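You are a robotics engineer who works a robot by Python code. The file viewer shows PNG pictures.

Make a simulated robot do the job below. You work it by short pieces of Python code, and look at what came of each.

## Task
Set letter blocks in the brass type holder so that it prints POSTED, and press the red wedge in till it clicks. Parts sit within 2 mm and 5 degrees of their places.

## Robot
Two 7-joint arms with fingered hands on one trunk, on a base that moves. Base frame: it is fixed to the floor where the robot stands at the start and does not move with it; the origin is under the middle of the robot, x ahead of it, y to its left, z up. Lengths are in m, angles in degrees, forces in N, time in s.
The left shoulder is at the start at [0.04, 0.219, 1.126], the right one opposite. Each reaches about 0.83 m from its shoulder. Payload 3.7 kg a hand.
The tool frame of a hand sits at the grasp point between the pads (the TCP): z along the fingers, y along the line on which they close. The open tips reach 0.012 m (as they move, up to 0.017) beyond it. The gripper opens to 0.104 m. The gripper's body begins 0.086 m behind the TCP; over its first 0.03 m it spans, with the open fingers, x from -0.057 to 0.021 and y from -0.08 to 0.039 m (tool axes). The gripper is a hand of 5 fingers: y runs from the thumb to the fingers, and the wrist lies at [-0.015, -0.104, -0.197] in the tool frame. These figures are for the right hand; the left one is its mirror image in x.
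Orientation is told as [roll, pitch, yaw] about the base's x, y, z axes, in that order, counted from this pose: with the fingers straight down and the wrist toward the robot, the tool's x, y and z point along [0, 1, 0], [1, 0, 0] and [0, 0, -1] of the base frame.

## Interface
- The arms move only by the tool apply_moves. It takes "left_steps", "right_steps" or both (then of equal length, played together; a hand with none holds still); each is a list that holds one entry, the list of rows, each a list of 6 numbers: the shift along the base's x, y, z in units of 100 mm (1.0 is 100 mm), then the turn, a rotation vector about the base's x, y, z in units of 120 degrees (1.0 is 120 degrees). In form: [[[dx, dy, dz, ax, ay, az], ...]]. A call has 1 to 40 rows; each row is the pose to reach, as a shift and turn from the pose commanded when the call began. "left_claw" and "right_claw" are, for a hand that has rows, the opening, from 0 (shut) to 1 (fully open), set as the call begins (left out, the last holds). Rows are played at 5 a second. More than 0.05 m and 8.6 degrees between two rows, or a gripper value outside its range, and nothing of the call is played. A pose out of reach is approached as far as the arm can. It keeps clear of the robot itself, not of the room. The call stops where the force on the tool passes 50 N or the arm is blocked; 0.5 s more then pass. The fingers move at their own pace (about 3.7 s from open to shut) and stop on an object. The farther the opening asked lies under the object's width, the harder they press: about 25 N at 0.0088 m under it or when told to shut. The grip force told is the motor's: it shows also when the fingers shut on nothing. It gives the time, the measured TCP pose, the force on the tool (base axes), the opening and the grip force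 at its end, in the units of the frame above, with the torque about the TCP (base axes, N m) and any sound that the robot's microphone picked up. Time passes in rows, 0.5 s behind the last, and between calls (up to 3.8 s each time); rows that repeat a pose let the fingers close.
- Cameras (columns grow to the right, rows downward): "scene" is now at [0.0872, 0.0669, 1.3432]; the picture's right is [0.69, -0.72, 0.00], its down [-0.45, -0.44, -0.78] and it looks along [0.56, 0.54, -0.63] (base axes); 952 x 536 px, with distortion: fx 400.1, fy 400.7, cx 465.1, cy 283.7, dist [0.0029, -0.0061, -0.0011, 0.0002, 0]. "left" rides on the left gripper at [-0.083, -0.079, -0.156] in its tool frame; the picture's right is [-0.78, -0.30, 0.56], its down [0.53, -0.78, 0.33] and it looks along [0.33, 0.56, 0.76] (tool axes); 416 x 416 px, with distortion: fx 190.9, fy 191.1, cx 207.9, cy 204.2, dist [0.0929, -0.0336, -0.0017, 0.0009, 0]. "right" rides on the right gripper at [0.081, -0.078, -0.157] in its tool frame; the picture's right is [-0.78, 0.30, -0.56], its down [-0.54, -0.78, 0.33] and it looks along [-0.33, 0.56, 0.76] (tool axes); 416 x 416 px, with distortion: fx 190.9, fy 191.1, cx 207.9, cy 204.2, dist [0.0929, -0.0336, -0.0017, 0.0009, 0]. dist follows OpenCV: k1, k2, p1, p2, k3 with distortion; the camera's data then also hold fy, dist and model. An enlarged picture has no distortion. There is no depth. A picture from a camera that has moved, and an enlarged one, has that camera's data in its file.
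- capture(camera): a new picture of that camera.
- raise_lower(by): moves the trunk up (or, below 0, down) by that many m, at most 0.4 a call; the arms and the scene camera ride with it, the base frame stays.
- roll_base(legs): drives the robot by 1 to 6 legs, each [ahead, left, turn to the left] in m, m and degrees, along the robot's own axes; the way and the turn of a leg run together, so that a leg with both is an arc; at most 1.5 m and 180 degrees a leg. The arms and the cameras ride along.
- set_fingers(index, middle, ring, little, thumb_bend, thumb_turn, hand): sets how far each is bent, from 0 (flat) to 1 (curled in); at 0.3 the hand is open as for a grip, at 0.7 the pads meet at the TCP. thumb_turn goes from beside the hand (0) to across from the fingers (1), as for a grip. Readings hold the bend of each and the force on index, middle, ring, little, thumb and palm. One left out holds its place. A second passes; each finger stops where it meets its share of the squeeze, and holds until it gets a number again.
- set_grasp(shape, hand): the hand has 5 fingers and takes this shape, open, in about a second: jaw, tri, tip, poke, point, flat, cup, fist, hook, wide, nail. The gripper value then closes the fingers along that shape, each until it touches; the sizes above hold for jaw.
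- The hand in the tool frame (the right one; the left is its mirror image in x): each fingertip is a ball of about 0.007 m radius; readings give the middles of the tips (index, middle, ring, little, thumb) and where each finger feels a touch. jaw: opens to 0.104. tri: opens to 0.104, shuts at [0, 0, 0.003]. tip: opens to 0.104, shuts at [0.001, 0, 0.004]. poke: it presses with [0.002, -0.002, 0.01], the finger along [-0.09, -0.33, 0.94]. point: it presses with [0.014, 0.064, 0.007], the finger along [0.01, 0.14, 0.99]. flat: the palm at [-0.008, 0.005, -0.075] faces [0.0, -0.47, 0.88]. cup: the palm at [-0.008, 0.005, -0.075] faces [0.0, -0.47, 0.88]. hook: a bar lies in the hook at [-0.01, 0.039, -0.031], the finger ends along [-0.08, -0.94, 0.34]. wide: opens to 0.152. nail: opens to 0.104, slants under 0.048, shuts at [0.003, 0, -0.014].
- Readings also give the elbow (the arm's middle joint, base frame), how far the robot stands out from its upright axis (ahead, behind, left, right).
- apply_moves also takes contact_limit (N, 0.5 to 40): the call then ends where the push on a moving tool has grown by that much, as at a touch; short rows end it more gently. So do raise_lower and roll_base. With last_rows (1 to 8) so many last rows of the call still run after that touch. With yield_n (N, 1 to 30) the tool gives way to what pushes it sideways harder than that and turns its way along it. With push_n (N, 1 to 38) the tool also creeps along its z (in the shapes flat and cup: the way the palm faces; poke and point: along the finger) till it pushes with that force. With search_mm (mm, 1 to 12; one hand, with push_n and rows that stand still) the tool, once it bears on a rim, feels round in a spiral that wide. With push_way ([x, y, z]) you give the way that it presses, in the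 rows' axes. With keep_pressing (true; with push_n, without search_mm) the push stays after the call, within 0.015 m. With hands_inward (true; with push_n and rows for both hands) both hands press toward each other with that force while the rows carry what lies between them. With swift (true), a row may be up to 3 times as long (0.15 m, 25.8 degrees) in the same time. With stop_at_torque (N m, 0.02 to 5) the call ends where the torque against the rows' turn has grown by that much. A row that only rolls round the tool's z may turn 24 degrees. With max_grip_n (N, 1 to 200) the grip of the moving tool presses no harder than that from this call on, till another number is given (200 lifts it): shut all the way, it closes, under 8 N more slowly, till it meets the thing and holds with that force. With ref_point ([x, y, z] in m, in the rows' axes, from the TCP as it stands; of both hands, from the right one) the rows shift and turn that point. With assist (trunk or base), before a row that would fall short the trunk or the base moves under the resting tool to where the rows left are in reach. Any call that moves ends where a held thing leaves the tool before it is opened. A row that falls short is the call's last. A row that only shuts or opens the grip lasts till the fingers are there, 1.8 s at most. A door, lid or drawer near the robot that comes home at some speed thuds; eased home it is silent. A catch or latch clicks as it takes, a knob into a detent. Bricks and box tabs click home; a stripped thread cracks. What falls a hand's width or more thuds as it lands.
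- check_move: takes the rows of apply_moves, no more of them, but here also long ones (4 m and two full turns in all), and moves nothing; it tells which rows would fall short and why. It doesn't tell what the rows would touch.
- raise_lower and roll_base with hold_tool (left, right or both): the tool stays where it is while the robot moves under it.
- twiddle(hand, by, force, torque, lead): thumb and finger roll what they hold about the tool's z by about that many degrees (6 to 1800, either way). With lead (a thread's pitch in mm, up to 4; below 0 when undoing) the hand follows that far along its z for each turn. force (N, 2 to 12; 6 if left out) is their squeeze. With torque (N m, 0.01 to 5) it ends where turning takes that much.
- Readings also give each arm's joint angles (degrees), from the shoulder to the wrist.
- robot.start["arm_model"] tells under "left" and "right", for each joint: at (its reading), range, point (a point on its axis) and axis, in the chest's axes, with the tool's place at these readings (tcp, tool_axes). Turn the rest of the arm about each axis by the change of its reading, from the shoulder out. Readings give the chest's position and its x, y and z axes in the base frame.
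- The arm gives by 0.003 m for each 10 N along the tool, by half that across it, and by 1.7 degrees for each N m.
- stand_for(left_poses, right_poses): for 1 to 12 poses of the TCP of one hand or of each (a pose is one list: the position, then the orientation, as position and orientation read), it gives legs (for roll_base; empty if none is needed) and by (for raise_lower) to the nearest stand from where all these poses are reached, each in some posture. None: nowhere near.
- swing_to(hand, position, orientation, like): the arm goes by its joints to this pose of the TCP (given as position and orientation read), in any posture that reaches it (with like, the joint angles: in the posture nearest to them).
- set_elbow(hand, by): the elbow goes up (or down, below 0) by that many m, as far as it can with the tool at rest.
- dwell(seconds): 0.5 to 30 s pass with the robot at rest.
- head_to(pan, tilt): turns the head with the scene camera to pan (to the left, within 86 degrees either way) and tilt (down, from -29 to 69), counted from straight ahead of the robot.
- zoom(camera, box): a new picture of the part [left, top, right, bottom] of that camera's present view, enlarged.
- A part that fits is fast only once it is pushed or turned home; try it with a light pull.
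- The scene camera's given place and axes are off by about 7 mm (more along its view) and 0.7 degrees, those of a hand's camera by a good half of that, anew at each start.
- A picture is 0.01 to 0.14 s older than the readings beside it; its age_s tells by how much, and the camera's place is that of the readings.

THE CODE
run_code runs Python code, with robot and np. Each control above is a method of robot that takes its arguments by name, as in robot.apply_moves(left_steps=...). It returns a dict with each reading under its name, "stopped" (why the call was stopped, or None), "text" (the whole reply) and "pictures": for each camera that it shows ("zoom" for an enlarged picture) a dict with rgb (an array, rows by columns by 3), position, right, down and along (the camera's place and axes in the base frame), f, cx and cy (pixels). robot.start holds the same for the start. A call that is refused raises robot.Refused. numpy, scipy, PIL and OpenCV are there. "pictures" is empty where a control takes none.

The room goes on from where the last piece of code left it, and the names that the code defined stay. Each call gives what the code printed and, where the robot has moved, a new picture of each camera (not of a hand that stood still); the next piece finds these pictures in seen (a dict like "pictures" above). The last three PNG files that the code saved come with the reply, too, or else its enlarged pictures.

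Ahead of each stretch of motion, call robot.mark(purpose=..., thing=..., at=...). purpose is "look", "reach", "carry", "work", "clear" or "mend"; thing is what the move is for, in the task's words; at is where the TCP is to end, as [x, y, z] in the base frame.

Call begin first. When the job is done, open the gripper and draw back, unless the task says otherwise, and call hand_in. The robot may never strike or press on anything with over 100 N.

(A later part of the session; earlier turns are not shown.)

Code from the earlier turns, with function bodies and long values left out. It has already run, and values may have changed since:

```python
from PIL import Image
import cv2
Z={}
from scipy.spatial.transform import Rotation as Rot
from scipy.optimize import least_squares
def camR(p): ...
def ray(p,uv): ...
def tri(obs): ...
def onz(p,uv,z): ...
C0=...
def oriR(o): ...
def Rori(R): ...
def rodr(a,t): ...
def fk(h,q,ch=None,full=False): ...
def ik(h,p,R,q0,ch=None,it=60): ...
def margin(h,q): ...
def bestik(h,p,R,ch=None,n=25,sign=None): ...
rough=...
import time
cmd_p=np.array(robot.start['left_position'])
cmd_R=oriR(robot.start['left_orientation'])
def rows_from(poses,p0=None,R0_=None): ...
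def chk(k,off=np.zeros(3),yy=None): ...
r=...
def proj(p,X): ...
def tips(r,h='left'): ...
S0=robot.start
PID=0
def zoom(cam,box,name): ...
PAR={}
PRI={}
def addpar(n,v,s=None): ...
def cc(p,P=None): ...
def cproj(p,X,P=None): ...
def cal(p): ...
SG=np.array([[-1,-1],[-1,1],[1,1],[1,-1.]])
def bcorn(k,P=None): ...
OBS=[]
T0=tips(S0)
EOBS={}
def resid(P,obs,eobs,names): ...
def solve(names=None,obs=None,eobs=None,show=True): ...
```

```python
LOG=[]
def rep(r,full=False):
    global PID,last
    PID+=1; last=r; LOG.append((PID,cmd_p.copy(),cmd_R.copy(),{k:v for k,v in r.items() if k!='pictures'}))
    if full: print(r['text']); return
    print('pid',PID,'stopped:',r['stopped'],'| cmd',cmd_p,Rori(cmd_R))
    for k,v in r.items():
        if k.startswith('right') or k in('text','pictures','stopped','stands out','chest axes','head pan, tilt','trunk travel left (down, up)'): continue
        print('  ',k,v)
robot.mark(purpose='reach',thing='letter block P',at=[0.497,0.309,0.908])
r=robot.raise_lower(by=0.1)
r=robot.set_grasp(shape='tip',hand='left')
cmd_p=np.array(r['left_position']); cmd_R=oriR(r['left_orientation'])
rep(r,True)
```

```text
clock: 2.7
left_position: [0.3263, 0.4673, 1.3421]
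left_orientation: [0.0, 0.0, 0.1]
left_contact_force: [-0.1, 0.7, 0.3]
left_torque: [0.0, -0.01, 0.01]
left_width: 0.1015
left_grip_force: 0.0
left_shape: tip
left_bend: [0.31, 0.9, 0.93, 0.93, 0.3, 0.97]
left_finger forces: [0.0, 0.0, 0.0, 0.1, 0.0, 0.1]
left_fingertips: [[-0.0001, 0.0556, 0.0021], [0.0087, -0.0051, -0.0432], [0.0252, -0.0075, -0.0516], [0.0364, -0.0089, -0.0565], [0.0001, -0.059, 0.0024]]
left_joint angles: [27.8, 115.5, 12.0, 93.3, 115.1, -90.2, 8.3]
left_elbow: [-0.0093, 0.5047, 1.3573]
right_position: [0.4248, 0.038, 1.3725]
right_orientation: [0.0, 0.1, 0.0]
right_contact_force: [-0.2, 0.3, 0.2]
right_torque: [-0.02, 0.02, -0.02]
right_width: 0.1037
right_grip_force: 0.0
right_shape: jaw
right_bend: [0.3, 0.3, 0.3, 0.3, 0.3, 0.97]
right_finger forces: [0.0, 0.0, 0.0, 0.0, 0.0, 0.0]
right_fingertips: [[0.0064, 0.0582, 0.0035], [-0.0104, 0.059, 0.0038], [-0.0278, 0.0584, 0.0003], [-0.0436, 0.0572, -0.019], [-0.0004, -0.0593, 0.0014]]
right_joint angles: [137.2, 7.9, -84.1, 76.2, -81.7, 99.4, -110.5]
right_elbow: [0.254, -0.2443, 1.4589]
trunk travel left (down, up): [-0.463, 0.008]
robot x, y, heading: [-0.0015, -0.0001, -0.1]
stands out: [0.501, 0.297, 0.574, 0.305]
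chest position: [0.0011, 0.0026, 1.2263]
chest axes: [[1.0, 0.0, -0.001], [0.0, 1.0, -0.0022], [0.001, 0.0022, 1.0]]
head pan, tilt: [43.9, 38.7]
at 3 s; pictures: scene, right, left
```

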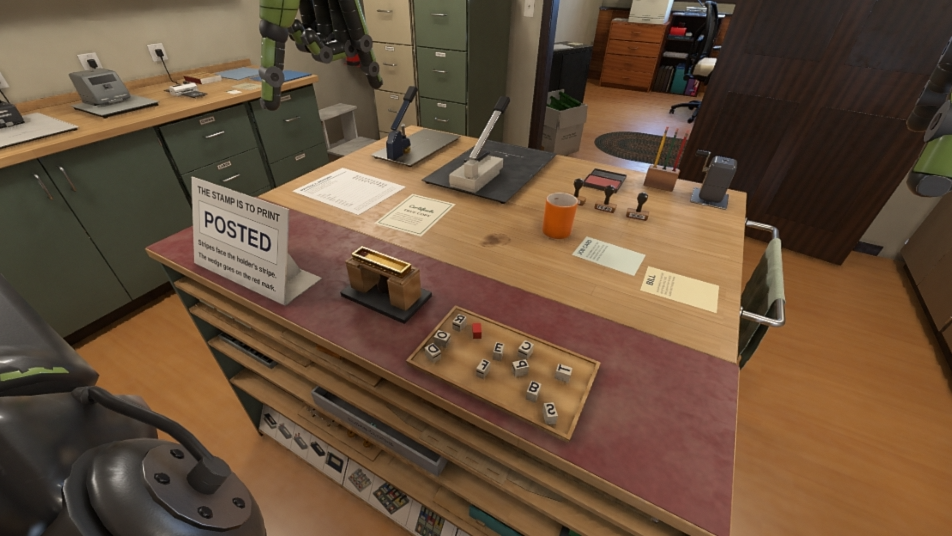

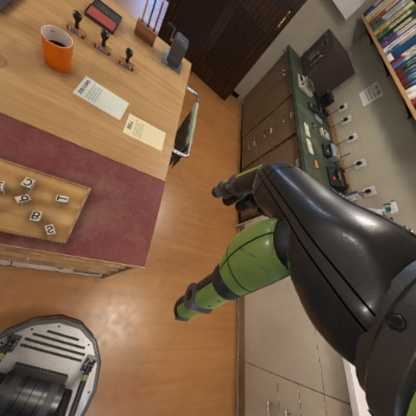

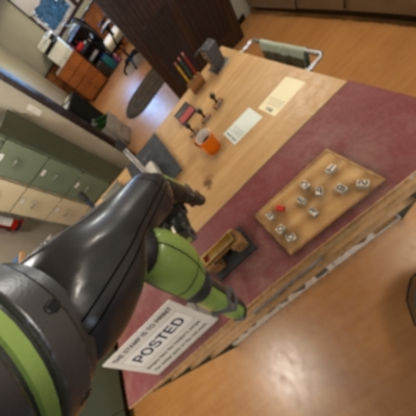

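```python
def zoomat(cam,X,name,half=None,pad=4):
    p=dict(robot.capture(camera=cam)['pictures'][cam]); p['cam']=cam;p['pid']=PID
    uv=cproj(p,X); lo=uv.min(0)-pad; hi=uv.max(0)+pad; c=(lo+hi)/2
    H,W=p['rgb'].shape[:2]
    hw=max((hi-lo)[0]/2,(hi-lo)[1]/2*W/H) if half is None else half
    hw=min(max(hw,W/20 if cam=='scene' else W/14),W/2); hh=hw*H/W
    c=np.clip(c,[hw,hh],[W-hw,H-hh])
    return zoom(cam,[c[0]-hw,c[1]-hh,c[0]+hw,c[1]+hh],name)
def show(n,segs=(),pts=(),scale=None,fn=None,gamma=1.0):
    p=Z[n]; im=p['rgb']; scale=scale or (2 if im.shape[1]<500 else 1)
    if gamma!=1: im=(255*(im/255.)**gamma).astype(np.uint8)
    im=cv2.resize(im,None,fx=scale,fy=scale,interpolation=cv2.INTER_CUBIC).copy()
    f=lambda a:tuple(int(round(((v+.5)*scale-.5)*16)) for v in a)
    for A,B in segs:
        a,b=cproj(p,np.array([A,B])); cv2.line(im,f(a),f(b),(0,255,255),1,cv2.LINE_AA,4)
    for a in pts: cv2.circle(im,f(a),32,(255,0,255),-1,cv2.LINE_AA,4)
    if fn is not False: Image.fromarray(im).save(fn or n+'.png')
    return im
for n in list(PAR):
    if n.startswith('n_'): PRI[n]=(np.zeros(6),np.array([.0008]*3+[np.radians(.06)]*3))
def addnoise(n):
    k='n_%s_%d'%(Z[n]['cam'],Z[n]['pid'])
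    if k not in PAR: addpar(k,np.zeros(6),[.0008]*3+[np.radians(.06)]*3)
    return k
a=tri([(cal(Z['holder0']),(733,284)),(cal(Z['lholder0']),(188,115))]);b=tri([(cal(Z['holder0']),(631,360)),(cal(Z['lholder0']),(221,164))]);print(a,b)
zt=(a[0][2]+b[0][2])/2
HC=np.array([onz(cal(Z['holder0']),uv,zt) for uv in [(631,360),(121,192),(232,127),(733,284)]]);print(HC)
HI=np.array([onz(cal(Z['holder0']),uv,zt) for uv in [(624,345),(148,189),(235,138),(705,284)]]);print(HI)
print(np.linalg.norm(HC-np.roll(HC,1,0),axis=1),np.linalg.norm(HI-np.roll(HI,1,0),axis=1))
zoomat('scene',HC,'s1h');zoomat('left',HC,'l1h')
zoomat('scene',np.vstack([bcorn(k) for k in 'ODW']),'s1a');zoomat('scene',np.vstack([bcorn(k) for k in 'EP']),'s1b');zoomat('scene',np.vstack([bcorn(k) for k in 'TS']),'s1c')
zoomat('right',np.vstack([bcorn(k) for k in 'PTS']),'r1a');zoomat('left',np.vstack([bcorn(k) for k in 'ODWE']),'l1a');zoomat('left',np.vstack([bcorn(k) for k in 'PTS']),'l1b')
T1=tips(last);zoomat('scene',T1[[0,4]],'s1tips',pad=15)
def bsegs(ks):
    out=[]
    for k in ks:
        c=bcorn(k); out+=[(c[i],c[(i+1)%4]) for i in range(4)]+[(c[i],c[i+4]) for i in range(4)]
    return out
show('s1h');show('l1h');show('s1a',bsegs('ODW'));
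```

```text
(array([0.4954, 0.5856, 0.9792]), [0.5, 0.5]) (array([0.4656, 0.5792, 0.9781]), [0.3, 0.3])
[[0.4654 0.5784 0.9786]
 [0.4354 0.6999 0.9786]
 [0.4662 0.7072 0.9786]
 [0.4966 0.5864 0.9786]]
[[0.4679 0.5835 0.9786]
 [0.4398 0.6972 0.9786]
 [0.464  0.7029 0.9786]
 [0.4928 0.5902 0.9786]]
[0.0322 0.1252 0.0317 0.1246] [0.0258 0.1171 0.0248 0.1163]
at 3 s; pictures: s1h.png, l1h.png, s1a.png
```

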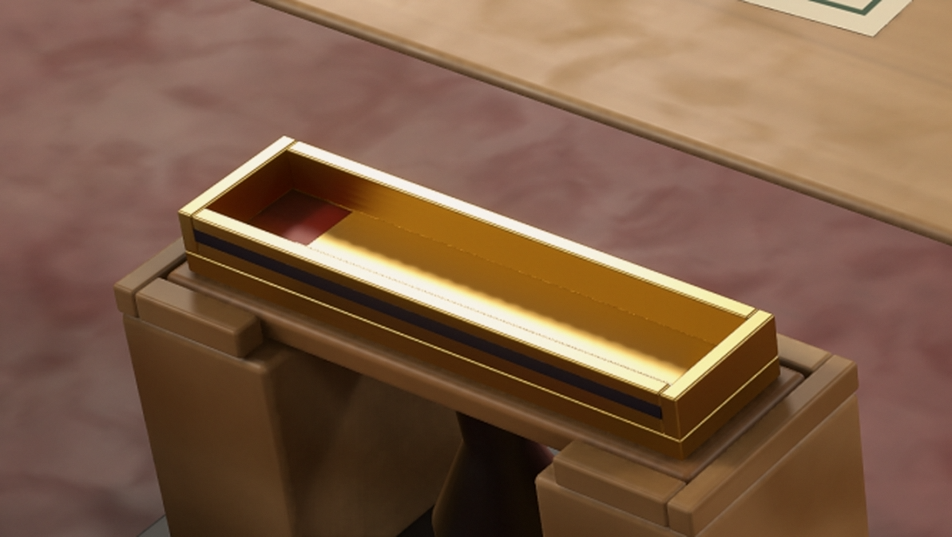

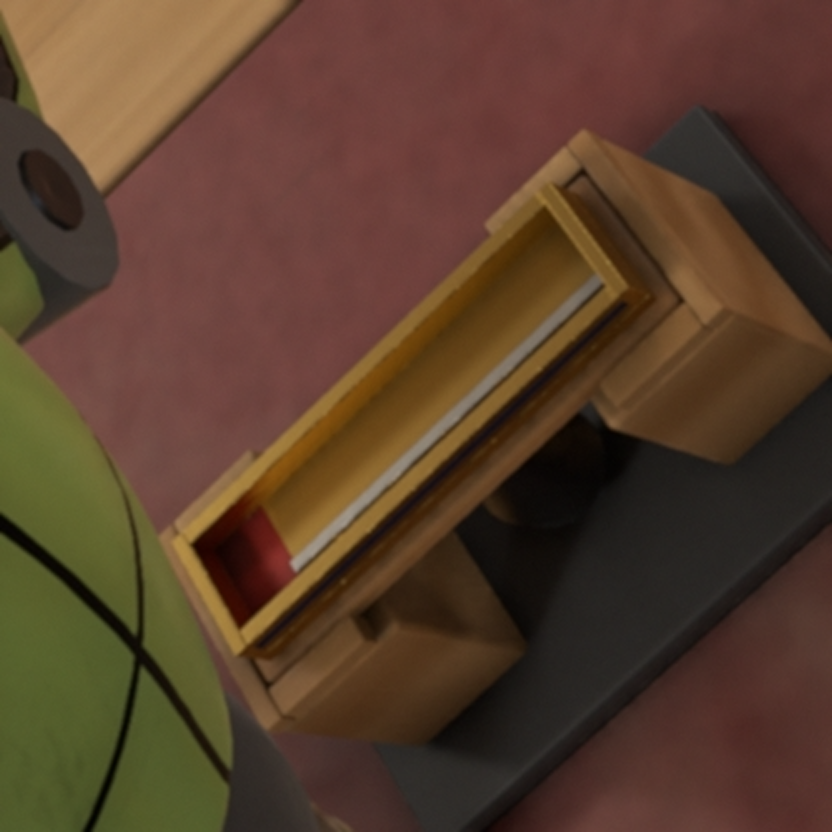

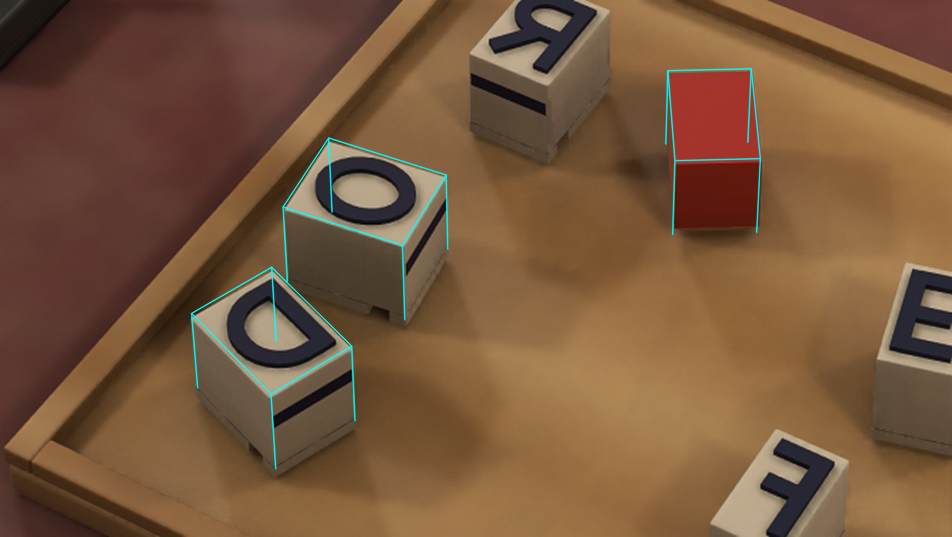

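```python
from scipy.ndimage import map_coordinates, gaussian_filter1d
addpar('hold',[0.466,0.643,np.radians(13.9),0.9786])
addpar('hdim',[0.032,0.125,0.0255,0.117,0.010],[.003,.003,.003,.003,.003]) # Wo Lo Wi Li depth
def hframe(P=None):
    P=PAR if P is None else P
    x,y,a,z=P['hold']; return np.array([x,y,z]),np.array([np.cos(a),np.sin(a),0]),np.array([-np.sin(a),np.cos(a),0])
def hcorn(P=None):
    P=PAR if P is None else P
    c,u,v=hframe(P); Wo,Lo,Wi,Li,dp=P['hdim']
    O=c+SG[:,:1]*Wo/2*u+SG[:,1:]*Lo/2*v; I=c+SG[:,:1]*Wi/2*u+SG[:,1:]*Li/2*v
    return np.vstack([O,I,I-[0,0,dp]])
for n in Z: addnoise(n)
OBS.append(('holder0',lambda P:hcorn(P)[:4],np.array([(631,360),(121,192),(232,127),(733,284)],float),2))
OBS.append(('s1h',lambda P:hcorn(P)[:4],np.array([(677,402),(178,211),(283,136),(773,315)],float),2))
OBS.append(('l1h',lambda P:hcorn(P)[:4],np.array([(632,288),(238,656),(170,537),(551,184)],float)/2,1.2))
OBS.append(('lholder0',lambda P:hcorn(P)[[0,3]],np.array([(221,164),(188,115)],float),1.5))
OBS.append(('holder0',lambda P:hcorn(P)[[10]],np.array([(241,183)],float),2))
OBS.append(('s1h',lambda P:hcorn(P)[[10]],np.array([(294,188)],float),2))
def edgefind(n,A,B,rad,segs=((.12,.37),(.37,.63),(.63,.88)),minc=3,nodark=True):
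    p=Z[n]; im=p['rgb'].astype(float); a,b=cproj(p,np.array([A,B])); d=b-a; L=np.linalg.norm(d)
    if L<12: return []
    nn=np.array([-d[1],d[0]])/L; s=np.arange(-rad-4,rad+4.01,0.25); out=[]
    for t0,t1 in segs:
        t=np.linspace(t0,t1,max(4,int(L*(t1-t0)))); G=a+t[:,None,None]*d+s[None,:,None]*nn
        if G.min()<0 or G[...,0].max()>im.shape[1]-1 or G[...,1].max()>im.shape[0]-1: continue
        pr=np.stack([map_coordinates(im[...,c],[G[...,1],G[...,0]],order=1).mean(0) for c in range(3)],1)
        g=np.linalg.norm(gaussian_filter1d(pr,3,axis=0,order=1),axis=1)*4
        pk=[i for i in range(16,len(s)-16) if g[i]>g[i-1] and g[i]>=g[i+1] and g[i]>minc]
        if nodark: pk=[i for i in pk if all(not(pr[j,2]>=pr[j,0]-2 and pr[j].mean()<85) for j in (i-10,i+10))]
        if not pk: continue
        i=max(pk,key=lambda i:g[i]*np.exp(-.5*(s[i]/rad)**2))
        out.append(a+d*(t0+t1)/2+nn*s[i])
    return out
def addedges(key,n,cf,pairs,rad,sig=1.0,store=None,**kw):
    C=cf(PAR); ia=[];ib=[];uv=[]
    for i,j in pairs:
        for q in edgefind(n,C[i],C[j],rad,**kw): ia.append(i);ib.append(j);uv.append(q)
    store=EOBS if store is None else store
    if uv:
        def f(P,ia=ia,ib=ib): C=cf(P); return C[ia],C[ib]
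        store[(key,n)]=(n,f,np.array(uv),sig)
    return uv
TOP=[(0,1),(1,2),(2,3),(3,0)]
def pxmm(n,X): o,R=cc(Z[n]); return Z[n]['f']/((X-o)@R[:,2])/1000
solve(show=False)
VIS={'s0a':'ODW','s0b':'EP','s0c':'PTS','l0a':'ODWE','l0b':'EP','l0c':'PTS','r0a':'PTS','s1a':'ODW','s1b':'EP','s1c':'TS','r1a':'PTS','l1a':'ODWE','l1b':'PTS'}
for mm in (1.2,0.6):
    for n,ks in VIS.items():
        for k in ks: addedges(k,n,lambda P,k=k:bcorn(k,P),TOP,max(1.5,mm*pxmm(n,bcorn(k)[0])))
    solve(show=mm<1)
def epts(n): return [q for (k,m),v in EOBS.items() if m==n for q in v[2]]
show('s1b',bsegs('EP'),epts('s1b'));show('l1a',bsegs('ODWE'),epts('l1a'));show('s1tips',pts=cproj(Z['s1tips'],T1));
```

```text
rms 0.5806125562162056
cam_scene [ 0.008  -0.0132  0.0132 -0.0023  0.0079 -0.0014] +- [0.0022 0.0013 0.0022 0.0018 0.0036 0.0027]
cam_left [-0.0068 -0.0056 -0.0031 -0.0089  0.0031  0.0029] +- [0.0011 0.0011 0.0014 0.0031 0.0031 0.0033]
cam_right [-0.0022  0.0033  0.0072 -0.0016  0.0007  0.0042] +- [0.0024 0.0027 0.0021 0.0044 0.0043 0.004 ]
blk [0.0239 0.9114 0.02  ] +- [0.0001 0.0019 0.005 ]
wdg [0.0239 0.9095 0.02  ] +- [0.0002 0.002  0.005 ]
b_O [0.4493 0.4536 1.9362 0.0189] +- [0.0012 0.001  0.0078 0.0002]
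b_D [0.4144 0.4412 1.4507 0.0179] +- [0.0011 0.001  0.0074 0.0001]
b_W [0.5096 0.4222 0.803  0.016 ] +- [0.0015 0.0011 0.0076 0.0001]
b_E [ 0.498   0.3595 -2.6528  0.0149] +- [0.0015 0.0011 0.0069 0.0001]
b_P [ 0.4954  0.3087 -0.5686  0.0159] +- [0.0015 0.0012 0.0064 0.0001]
b_T [0.5375 0.2493 1.9361 0.0169] +- [0.0018 0.0014 0.0077 0.0001]
b_S [ 0.4569  0.2218 -2.2801  0.0155] +- [0.0016 0.0014 0.0067 0.0001]
hold [0.465  0.6432 0.2379 0.9796] +- [0.0015 0.0017 0.0049 0.0017]
hdim [0.0319 0.1253 0.025  0.1182 0.0101] +- [0.0004 0.0007 0.002  0.0021 0.0009]
at 3 s; pictures: s1b.png, l1a.png, s1tips.png
```

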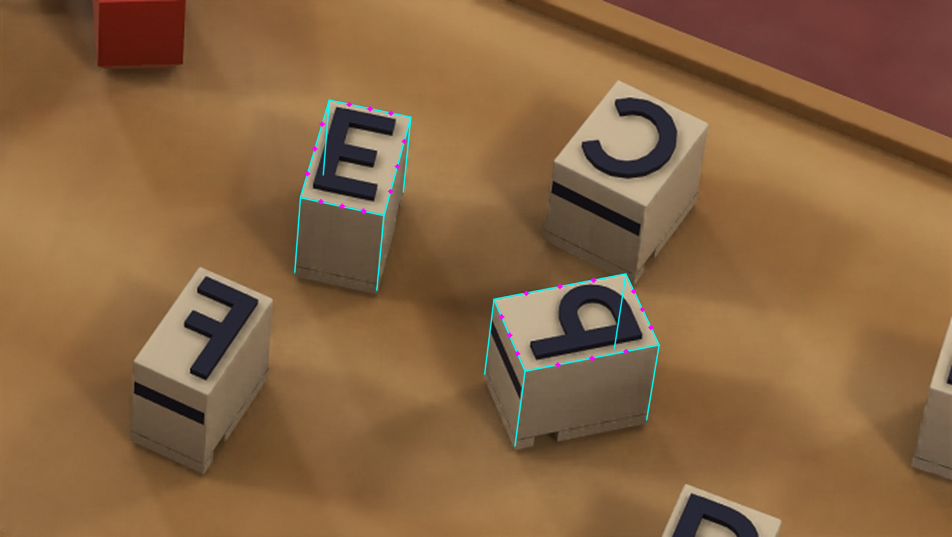

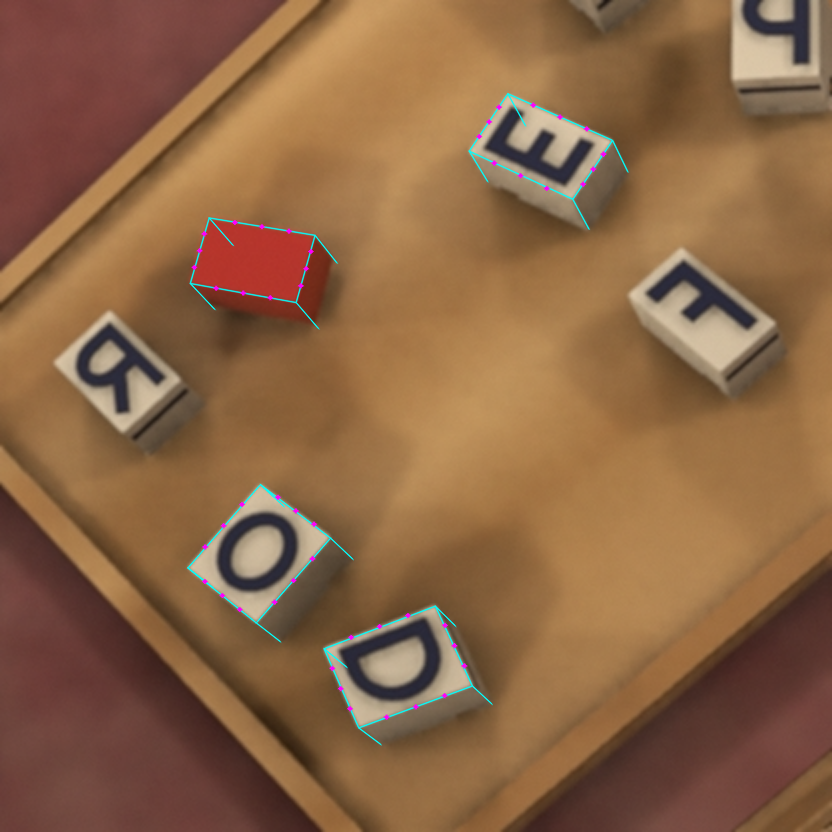

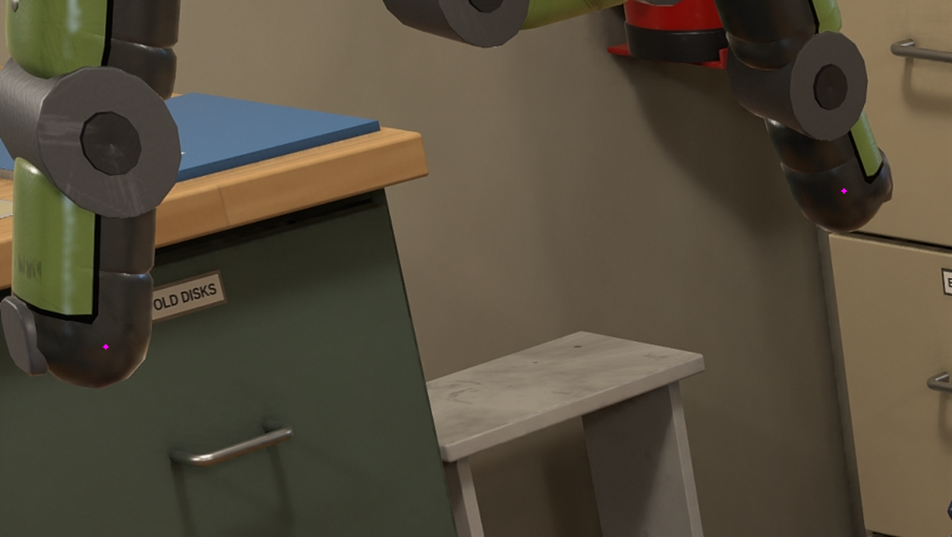

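```python
from scipy.interpolate import BSpline
cmd_o=np.array([0,0,0.1])
def path(p1,o1,via=(),vmax=0.035,wmax=7.0,nmin=2,turn=(0,1)):
    P=np.array([cmd_p,*via,p1],float); n=len(P); k=min(3,n-1)
    sp=BSpline(np.r_[[0]*k,np.linspace(0,1,n-k+1),[1]*k],P,k)
    X=sp(np.linspace(0,1,400)); s=np.r_[0,np.cumsum(np.linalg.norm(np.diff(X,axis=0),axis=1))]+np.linspace(0,1e-9,400); s/=s[-1]
    o1=np.array(o1,float)
    for N in range(nmin,41):
        t=np.linspace(0,1,N+1); e=0.35*t+0.65*(0.5-0.5*np.cos(np.pi*t))
        pts=np.stack([np.interp(e,s,X[:,i]) for i in range(3)],1)
        w=np.clip((e-turn[0])/(turn[1]-turn[0]),0,1); os_=cmd_o+w[:,None]*(o1-cmd_o)
        if np.linalg.norm(np.diff(pts,axis=0),axis=1).max()<=vmax and np.linalg.norm(np.diff(os_,axis=0),axis=1).max()<=wmax: break
    return list(zip(pts[1:],os_[1:]))
def play(ps,claw=None,check=False,quiet=False,**kw):
    global cmd_p,cmd_R,cmd_o,PID,last
    rows=rows_from([(p,oriR(o)) for p,o in ps])
    if check:
        t=robot.check_move(left_steps=[rows])['text'].split('\n')[0]; print(len(rows),'rows:',t)
        if check=='only' or not t.startswith('every row'): return None
    if claw is not None: kw['left_claw']=float(claw)
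    r=robot.apply_moves(left_steps=[rows],**kw)
    cmd_p=np.array(ps[-1][0],float);cmd_o=np.array(ps[-1][1],float);cmd_R=oriR(cmd_o)
    rep(r); return r
def bpose(k): x,y,a,w=PAR['b_'+k]; return np.array([x,y,PAR['wdg' if k=='W' else 'blk'][1]]),np.degrees(a)
p,a=bpose('P')
robot.mark(purpose='reach',thing='letter block P',at=[float(v) for v in p])
r=play(path(p+[0,0,0.03],[0,0,a],via=[p+[0,0,0.2]]),claw=0.38,check=True)
```

```text
19 rows: every row is in reach
pid 2 stopped: None | cmd [0.4954 0.3087 0.9414] [  0.       0.     -32.5761]
   clock 7.2
   left_position [0.4957, 0.3091, 0.941]
   left_orientation [-0.1, 0.2, -32.5]
   left_contact_force [0.3, -0.5, -0.2]
   left_torque [0.03, 0.01, 0.01]
   left_width 0.0387
   left_grip_force 0.1
   left_shape tip
   left_bend [0.54, 0.93, 0.95, 0.96, 0.55, 1.0]
   left_finger forces [0.1, 0.1, 0.1, 0.1, 0.1, 0.0]
   left_fingertips [[-0.0001, 0.0254, 0.0039], [0.0093, -0.0043, -0.0469], [0.0247, -0.0075, -0.0558], [0.0366, -0.009, -0.0612], [0.0003, -0.0289, 0.0033]]
   left_joint angles [-56.7, 121.8, 27.5, 102.4, 104.9, -17.9, -4.2]
   left_elbow [0.1969, 0.4842, 1.3062]
   left joints allow a turn about the tool's z of [0.0, 0.0]
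   robot x, y, heading [-0.0015, -0.0001, -0.1]
   chest position [0.0025, 0.0027, 1.2258]
at 7 s; pictures: scene, left
```

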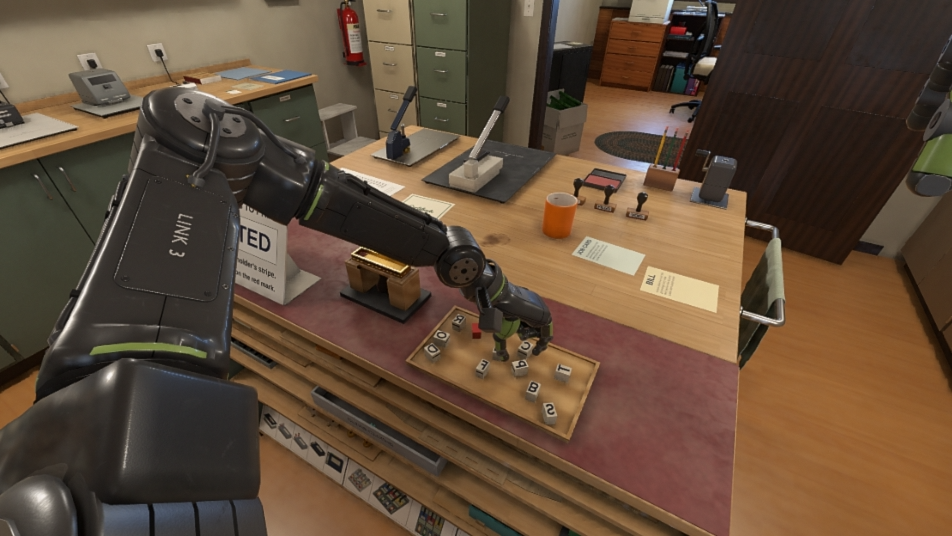

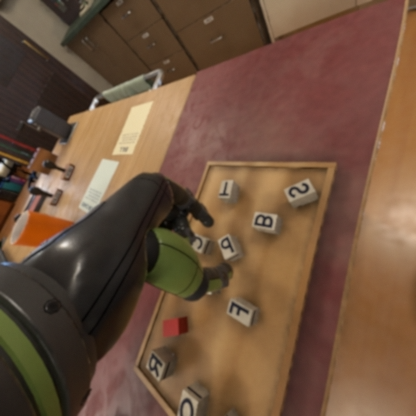

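```python
T2=tips(last)
zoomat('scene',np.vstack([T2[[0,4]],bcorn('P')]),'s2p',pad=8)
zoomat('left',np.vstack([T2[[0,4]],bcorn('P')]),'l2p',pad=12)
for k in 'TSW': zoomat('left',bcorn(k),'l2'+k,pad=10)
zoomat('scene',np.vstack([bcorn(k) for k in 'OD']),'s2a')
for n in Z: addnoise(n)
show('s2p',bsegs('P'),cproj(Z['s2p'],T2[[0,4]]));show('l2p',bsegs('P'),cproj(Z['l2p'],T2[[0,4]]))
Image.fromarray(np.hstack([show('l2'+k,bsegs(k),scale=1,fn=False) for k in 'TSW'])).save('m.png')
```

```text
at 7 s; pictures: s2p.png, l2p.png, m.png
```

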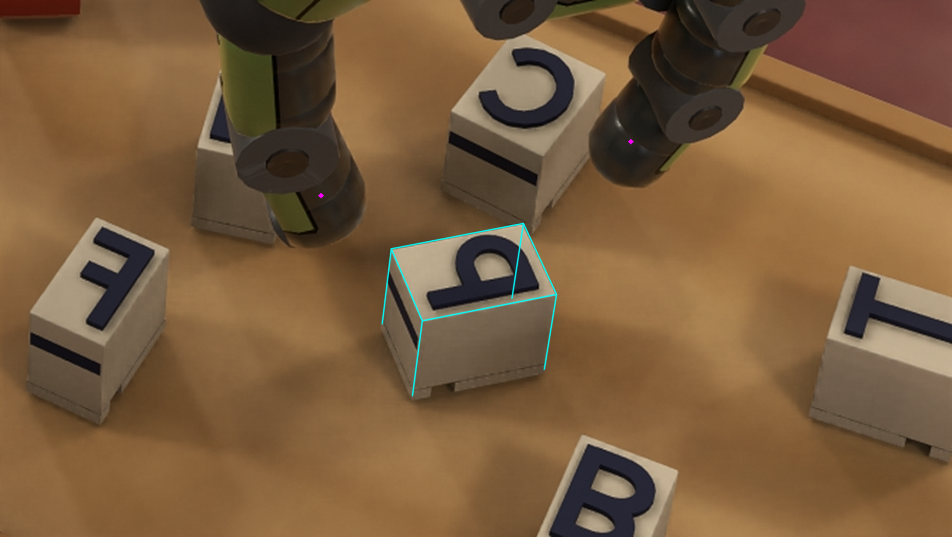

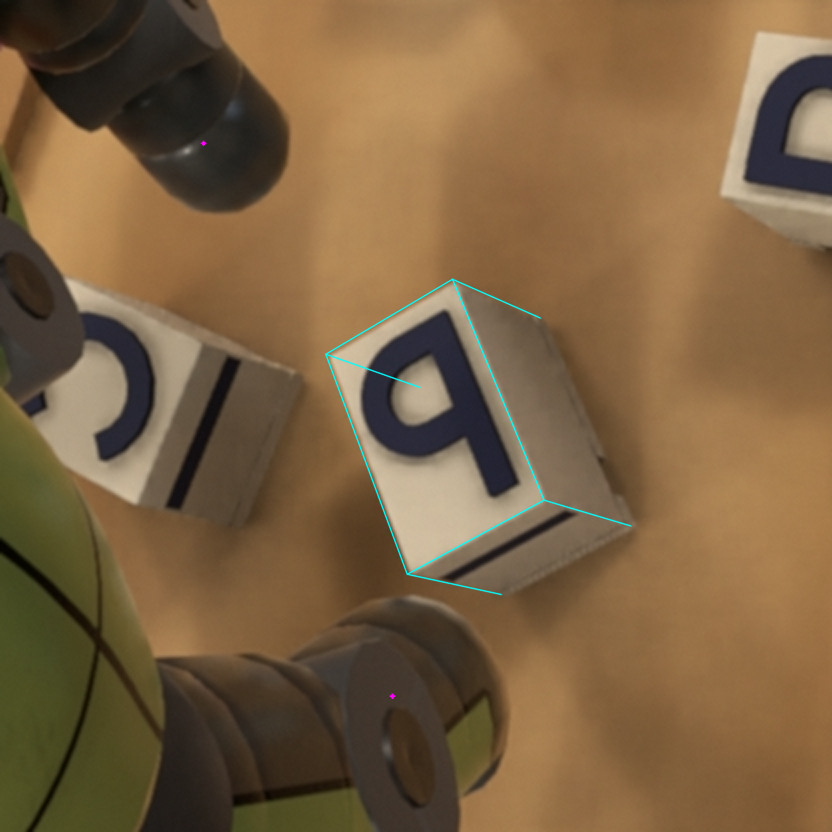

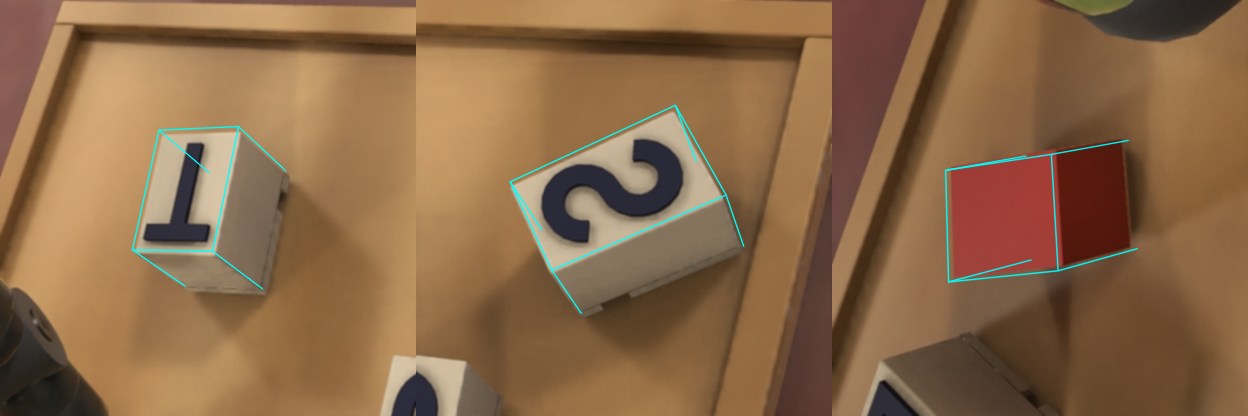

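```python
RD={0:S0}; RD.update({pid:r for pid,_,_,r in LOG})
CAMT=None
def leftcamR(pid):
    for p in Z.values():
        if p['cam']=='left' and p['pid']==pid: return camR(p)
_lcr={}
def handp(pid,P=None):
    P=PAR if P is None else P
    r=RD[pid]; p=np.array(r['left_position']); k='n_left_%d'%pid
    if k in P:
        if pid not in _lcr: _lcr[pid]=leftcamR(pid)
        p=p+_lcr[pid]@P[k][:3]
    return p
def tipsP(pid,P=None): r=RD[pid]; return handp(pid,P)+np.array(r['left_fingertips'])@oriR(r['left_orientation']).T
OBS=[o for o in OBS if o[0] not in('s0tips','l0fing','l0thumb')]
def addtips(n,idx,uv,s):
    pid=Z[n]['pid']; r=RD[pid]; rel=(np.array(r['left_fingertips'])@oriR(r['left_orientation']).T)[idx]
    OBS.append((n,lambda P:handp(pid,P)+rel,np.array(uv,float),s))
addtips('s0tips',[0,1,2,4],[(831,264),(772,254),(717,211),(146,385)],5)
addtips('l0fing',[0,1,2],[(284,215),(221,259),(148,292)],4)
addtips('s1tips',[0,4],[(843,189),(98,333)],5)
addtips('s2p',[0,4],[(633,144),(317,199)],4)
addtips('l2p',[0,4],[(217/2,139/2),(408/2,700/2)],4)
def fitblocks(vis,mms=(1.2,0.5),names=None,show_=True):
    for mm in mms:
        for n,ks in vis.items():
            for k in ks: addedges(k,n,lambda P,k=k:bcorn(k,P),TOP,max(1.5,mm*pxmm(n,bcorn(k)[0])))
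        solve(names,show=show_ and mm==mms[-1])
t0=time.time()
fitblocks({'s2p':'P','l2p':'P','l2T':'T','l2S':'S','l2W':'W','s2a':'OD'}); print(time.time()-t0)
print(handp(2),cmd_p,tipsP(2)[[0,4]])
for n in PAR:
    if n.startswith('n_'): print(n,PAR[n])
show('s2p',bsegs('P'),list(cproj(Z['s2p'],tipsP(2)[[0,4]]))+epts('s2p'));show('l2p',bsegs('P'),list(cproj(Z['l2p'],tipsP(2)[[0,4]]))+epts('l2p'));show('l2W',gamma=.6);
```

```text
rms 0.5500943711749426
cam_scene [ 0.0082 -0.0122  0.0138 -0.0005  0.008  -0.0016] +- [0.0019 0.0011 0.0013 0.0015 0.0031 0.0022]
cam_left [-0.0072 -0.0051 -0.0028 -0.0075  0.0002  0.0029] +- [0.0005 0.0007 0.0007 0.0025 0.0018 0.0027]
cam_right [-0.0023  0.0032  0.0078 -0.0003  0.001   0.0056] +- [0.0021 0.0026 0.002  0.0041 0.0042 0.0038]
blk [0.024  0.9092 0.02  ] +- [0.0001 0.001  0.005 ]
wdg [0.0241 0.9073 0.02  ] +- [0.0001 0.001  0.005 ]
b_O [0.4512 0.4553 1.9368 0.019 ] +- [0.0009 0.0007 0.0069 0.0001]
b_D [0.416  0.4428 1.4505 0.018 ] +- [0.0008 0.0008 0.0065 0.0001]
b_W [0.5116 0.4238 0.804  0.0161] +- [0.001  0.0007 0.0065 0.0001]
b_E [ 0.5     0.3609 -2.6528  0.015 ] +- [0.0009 0.0007 0.0066 0.0001]
b_P [ 0.4973  0.3098 -0.568   0.016 ] +- [0.0009 0.0007 0.0056 0.0001]
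b_T [0.5396 0.2502 1.9343 0.017 ] +- [0.001  0.0008 0.0069 0.0001]
b_S [ 0.4586  0.2226 -2.2808  0.0155] +- [0.0009 0.0008 0.0058 0.0001]
hold [0.4669 0.6459 0.2372 0.9778] +- [0.0014 0.0011 0.0043 0.001 ]
hdim [0.0321 0.1259 0.0249 0.1184 0.01  ] +- [0.0003 0.0005 0.002  0.0021 0.0009]
6.243671417236328
[0.4956 0.3092 0.9412] [0.4954 0.3087 0.9414] [[0.517  0.2955 0.9372]
 [0.4714 0.325  0.938 ]]
n_scene_0 [ 0.      0.0001 -0.0001 -0.      0.      0.0002]
n_left_0 [-0.0004  0.0002  0.0009 -0.0002 -0.0004  0.0017]
n_right_0 [ 0.0001  0.     -0.0001 -0.0001 -0.      0.0003]
n_scene_1 [-0.     -0.0002  0.0001 -0.0001  0.     -0.0001]
n_left_1 [ 0.0004 -0.0001 -0.0011 -0.0001  0.0013 -0.0012]
n_right_1 [-0.0002  0.0001  0.0004  0.0001  0.     -0.0002]
n_scene_2 [ 0.     -0.0001  0.0001  0.0001  0.     -0.0002]
n_left_2 [-0.0001  0.     -0.0002  0.0001 -0.0009 -0.0003]
at 7 s; pictures: s2p.png, l2p.png, l2W.png
```

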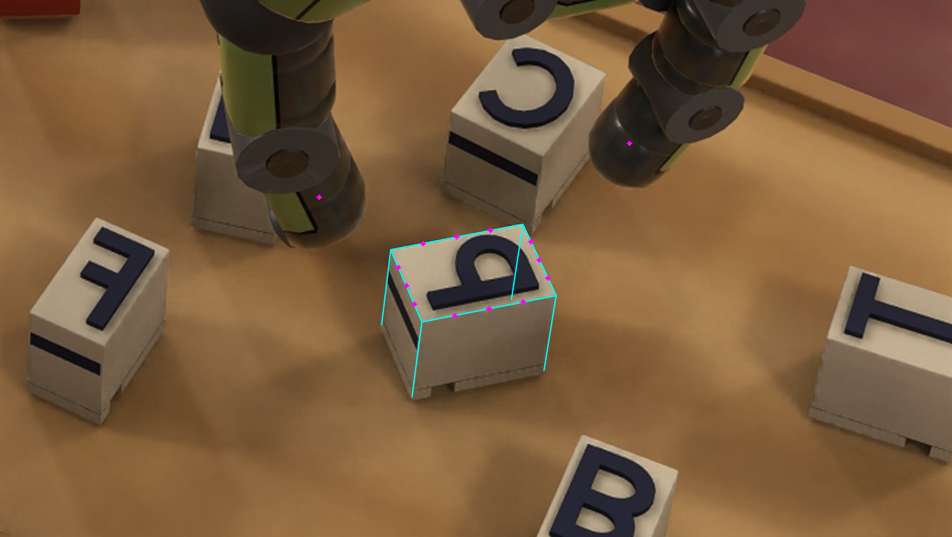

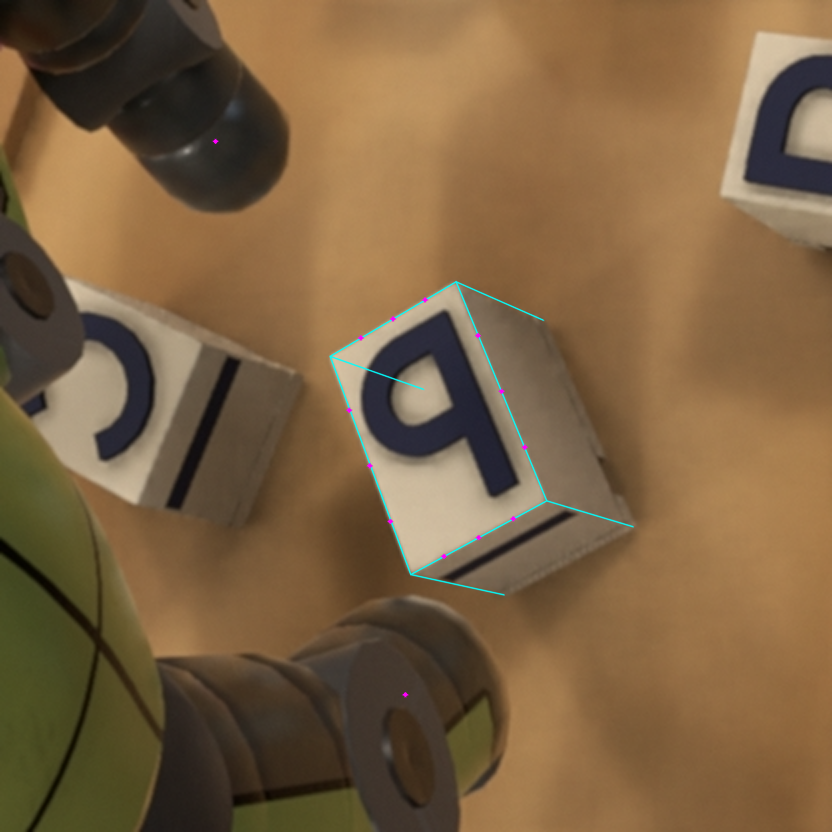

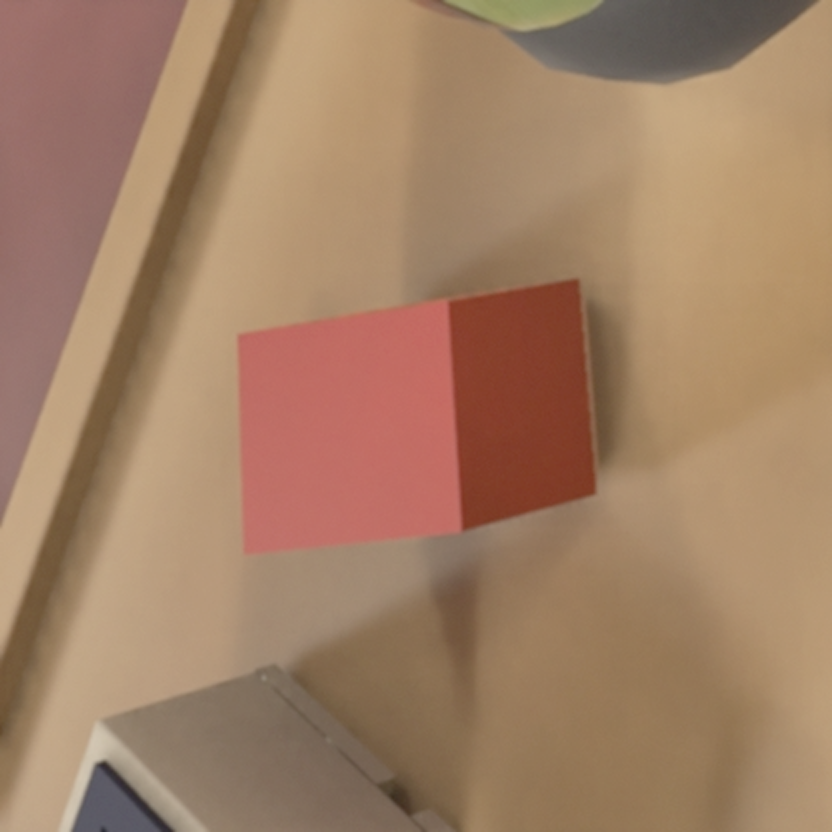

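```python
def uv_(a): a=np.radians(a); return np.array([np.cos(a),np.sin(a),0]),np.array([-np.sin(a),np.cos(a),0])
def grasp(k,yaw=None,dz=-0.0005,F=10):
    p,a=bpose(k); a=a+360*round((cmd_o[2]-a)/360) if yaw is None else yaw
    u,v=uv_(a); tgt=p+0.0007*u+[0,0,dz]
    t=cmd_p+(tgt-handp(PID))
    robot.mark(purpose='reach',thing=NAME(k),at=[float(x) for x in tgt])
    r=play(path(t,[0,0,a],via=[t+[0,0,0.018]],vmax=0.009,nmin=4),contact_limit=6)
    RD[PID]=r
    if r['stopped']: return r
    r=play([(cmd_p,cmd_o)]*3,claw=0,max_grip_n=F); RD[PID]=r
    return r
NAME=lambda k:'red wedge' if k=='W' else 'letter block '+k
r=grasp('P')
def look(k,tag=''):
    T=tips(last); X=np.vstack([T[[0,4]],bcorn(k)])
    s='s%d%s'%(PID,tag);l='l%d%s'%(PID,tag)
    zoomat('scene',X,s,pad=8);zoomat('left',X,l,pad=10);addnoise(s);addnoise(l)
    show(s,bsegs(k),cproj(Z[s],T[[0,4]]));show(l,bsegs(k),cproj(Z[l],T[[0,4]])); return s,l
look('P')
```

```text
pid 3 stopped: None | cmd [0.4976 0.309  0.9089] [  0.       0.     -32.5442]
   clock 9.7
   left_position [0.4955, 0.3079, 0.9115]
   left_orientation [-0.1, 0.2, -32.5]
   left_contact_force [0.8, -1.0, -0.3]
   left_torque [-0.01, 0.03, 0.01]
   left_width 0.0387
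   left_grip_force 0.1
   left_shape tip
   left_bend [0.54, 0.93, 0.95, 0.96, 0.55, 1.0]
   left_finger forces [0.1, 0.0, 0.0, 0.0, 0.1, 0.0]
   left_fingertips [[-0.0001, 0.0254, 0.0039], [0.0093, -0.0043, -0.0469], [0.0247, -0.0075, -0.0558], [0.0366, -0.009, -0.0612], [0.0003, -0.0289, 0.0033]]
   left_joint angles [-61.8, 123.8, 27.0, 100.5, 103.5, -12.9, -3.1]
   left_elbow [0.211, 0.4781, 1.2958]
   left joints allow a turn about the tool's z of [0.0, 0.0]
   robot x, y, heading [-0.0015, -0.0001, -0.1]
   chest position [0.0026, 0.0026, 1.2258]
pid 4 stopped: None | cmd [0.4976 0.309  0.9089] [  0.       0.     -32.5442]
   clock 11.6
   left_position [0.4954, 0.3078, 0.911]
   left_orientation [-0.1, 0.2, -32.5]
   left_contact_force [0.7, 0.4, -0.5]
   left_mean force [0.02, 0.1, 0.27]
   left_torque [0.0, 0.0, 0.06]
   left_width 0.0192
   left_grip_force 10.8
   left_shape tip
   left_bend [0.63, 0.99, 1.0, 1.0, 0.61, 1.0]
   left_finger forces [9.8, 0.0, 0.1, 0.1, 9.7, 0.0]
   left_fingertips [[-0.001, 0.0147, 0.0035], [0.0089, -0.003, -0.0555], [0.0254, -0.0069, -0.064], [0.0359, -0.0068, -0.069], [-0.0008, -0.0184, 0.0037]]
   left_touch [[-0.0003, 0.0111, 0.0049], None, None, None, [-0.0001, -0.013, 0.002]]
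   left_joint angles [-61.8, 123.8, 27.0, 100.5, 103.4, -12.8, -3.0]
   left_elbow [0.2101, 0.4758, 1.2963]
   left joints allow a turn about the tool's z of [0.0, 0.0]
   robot x, y, heading [-0.0015, -0.0001, -0.1]
   chest position [0.0026, 0.0026, 1.2258]
at 12 s; pictures: scene, left, s4.png, l4.png
```

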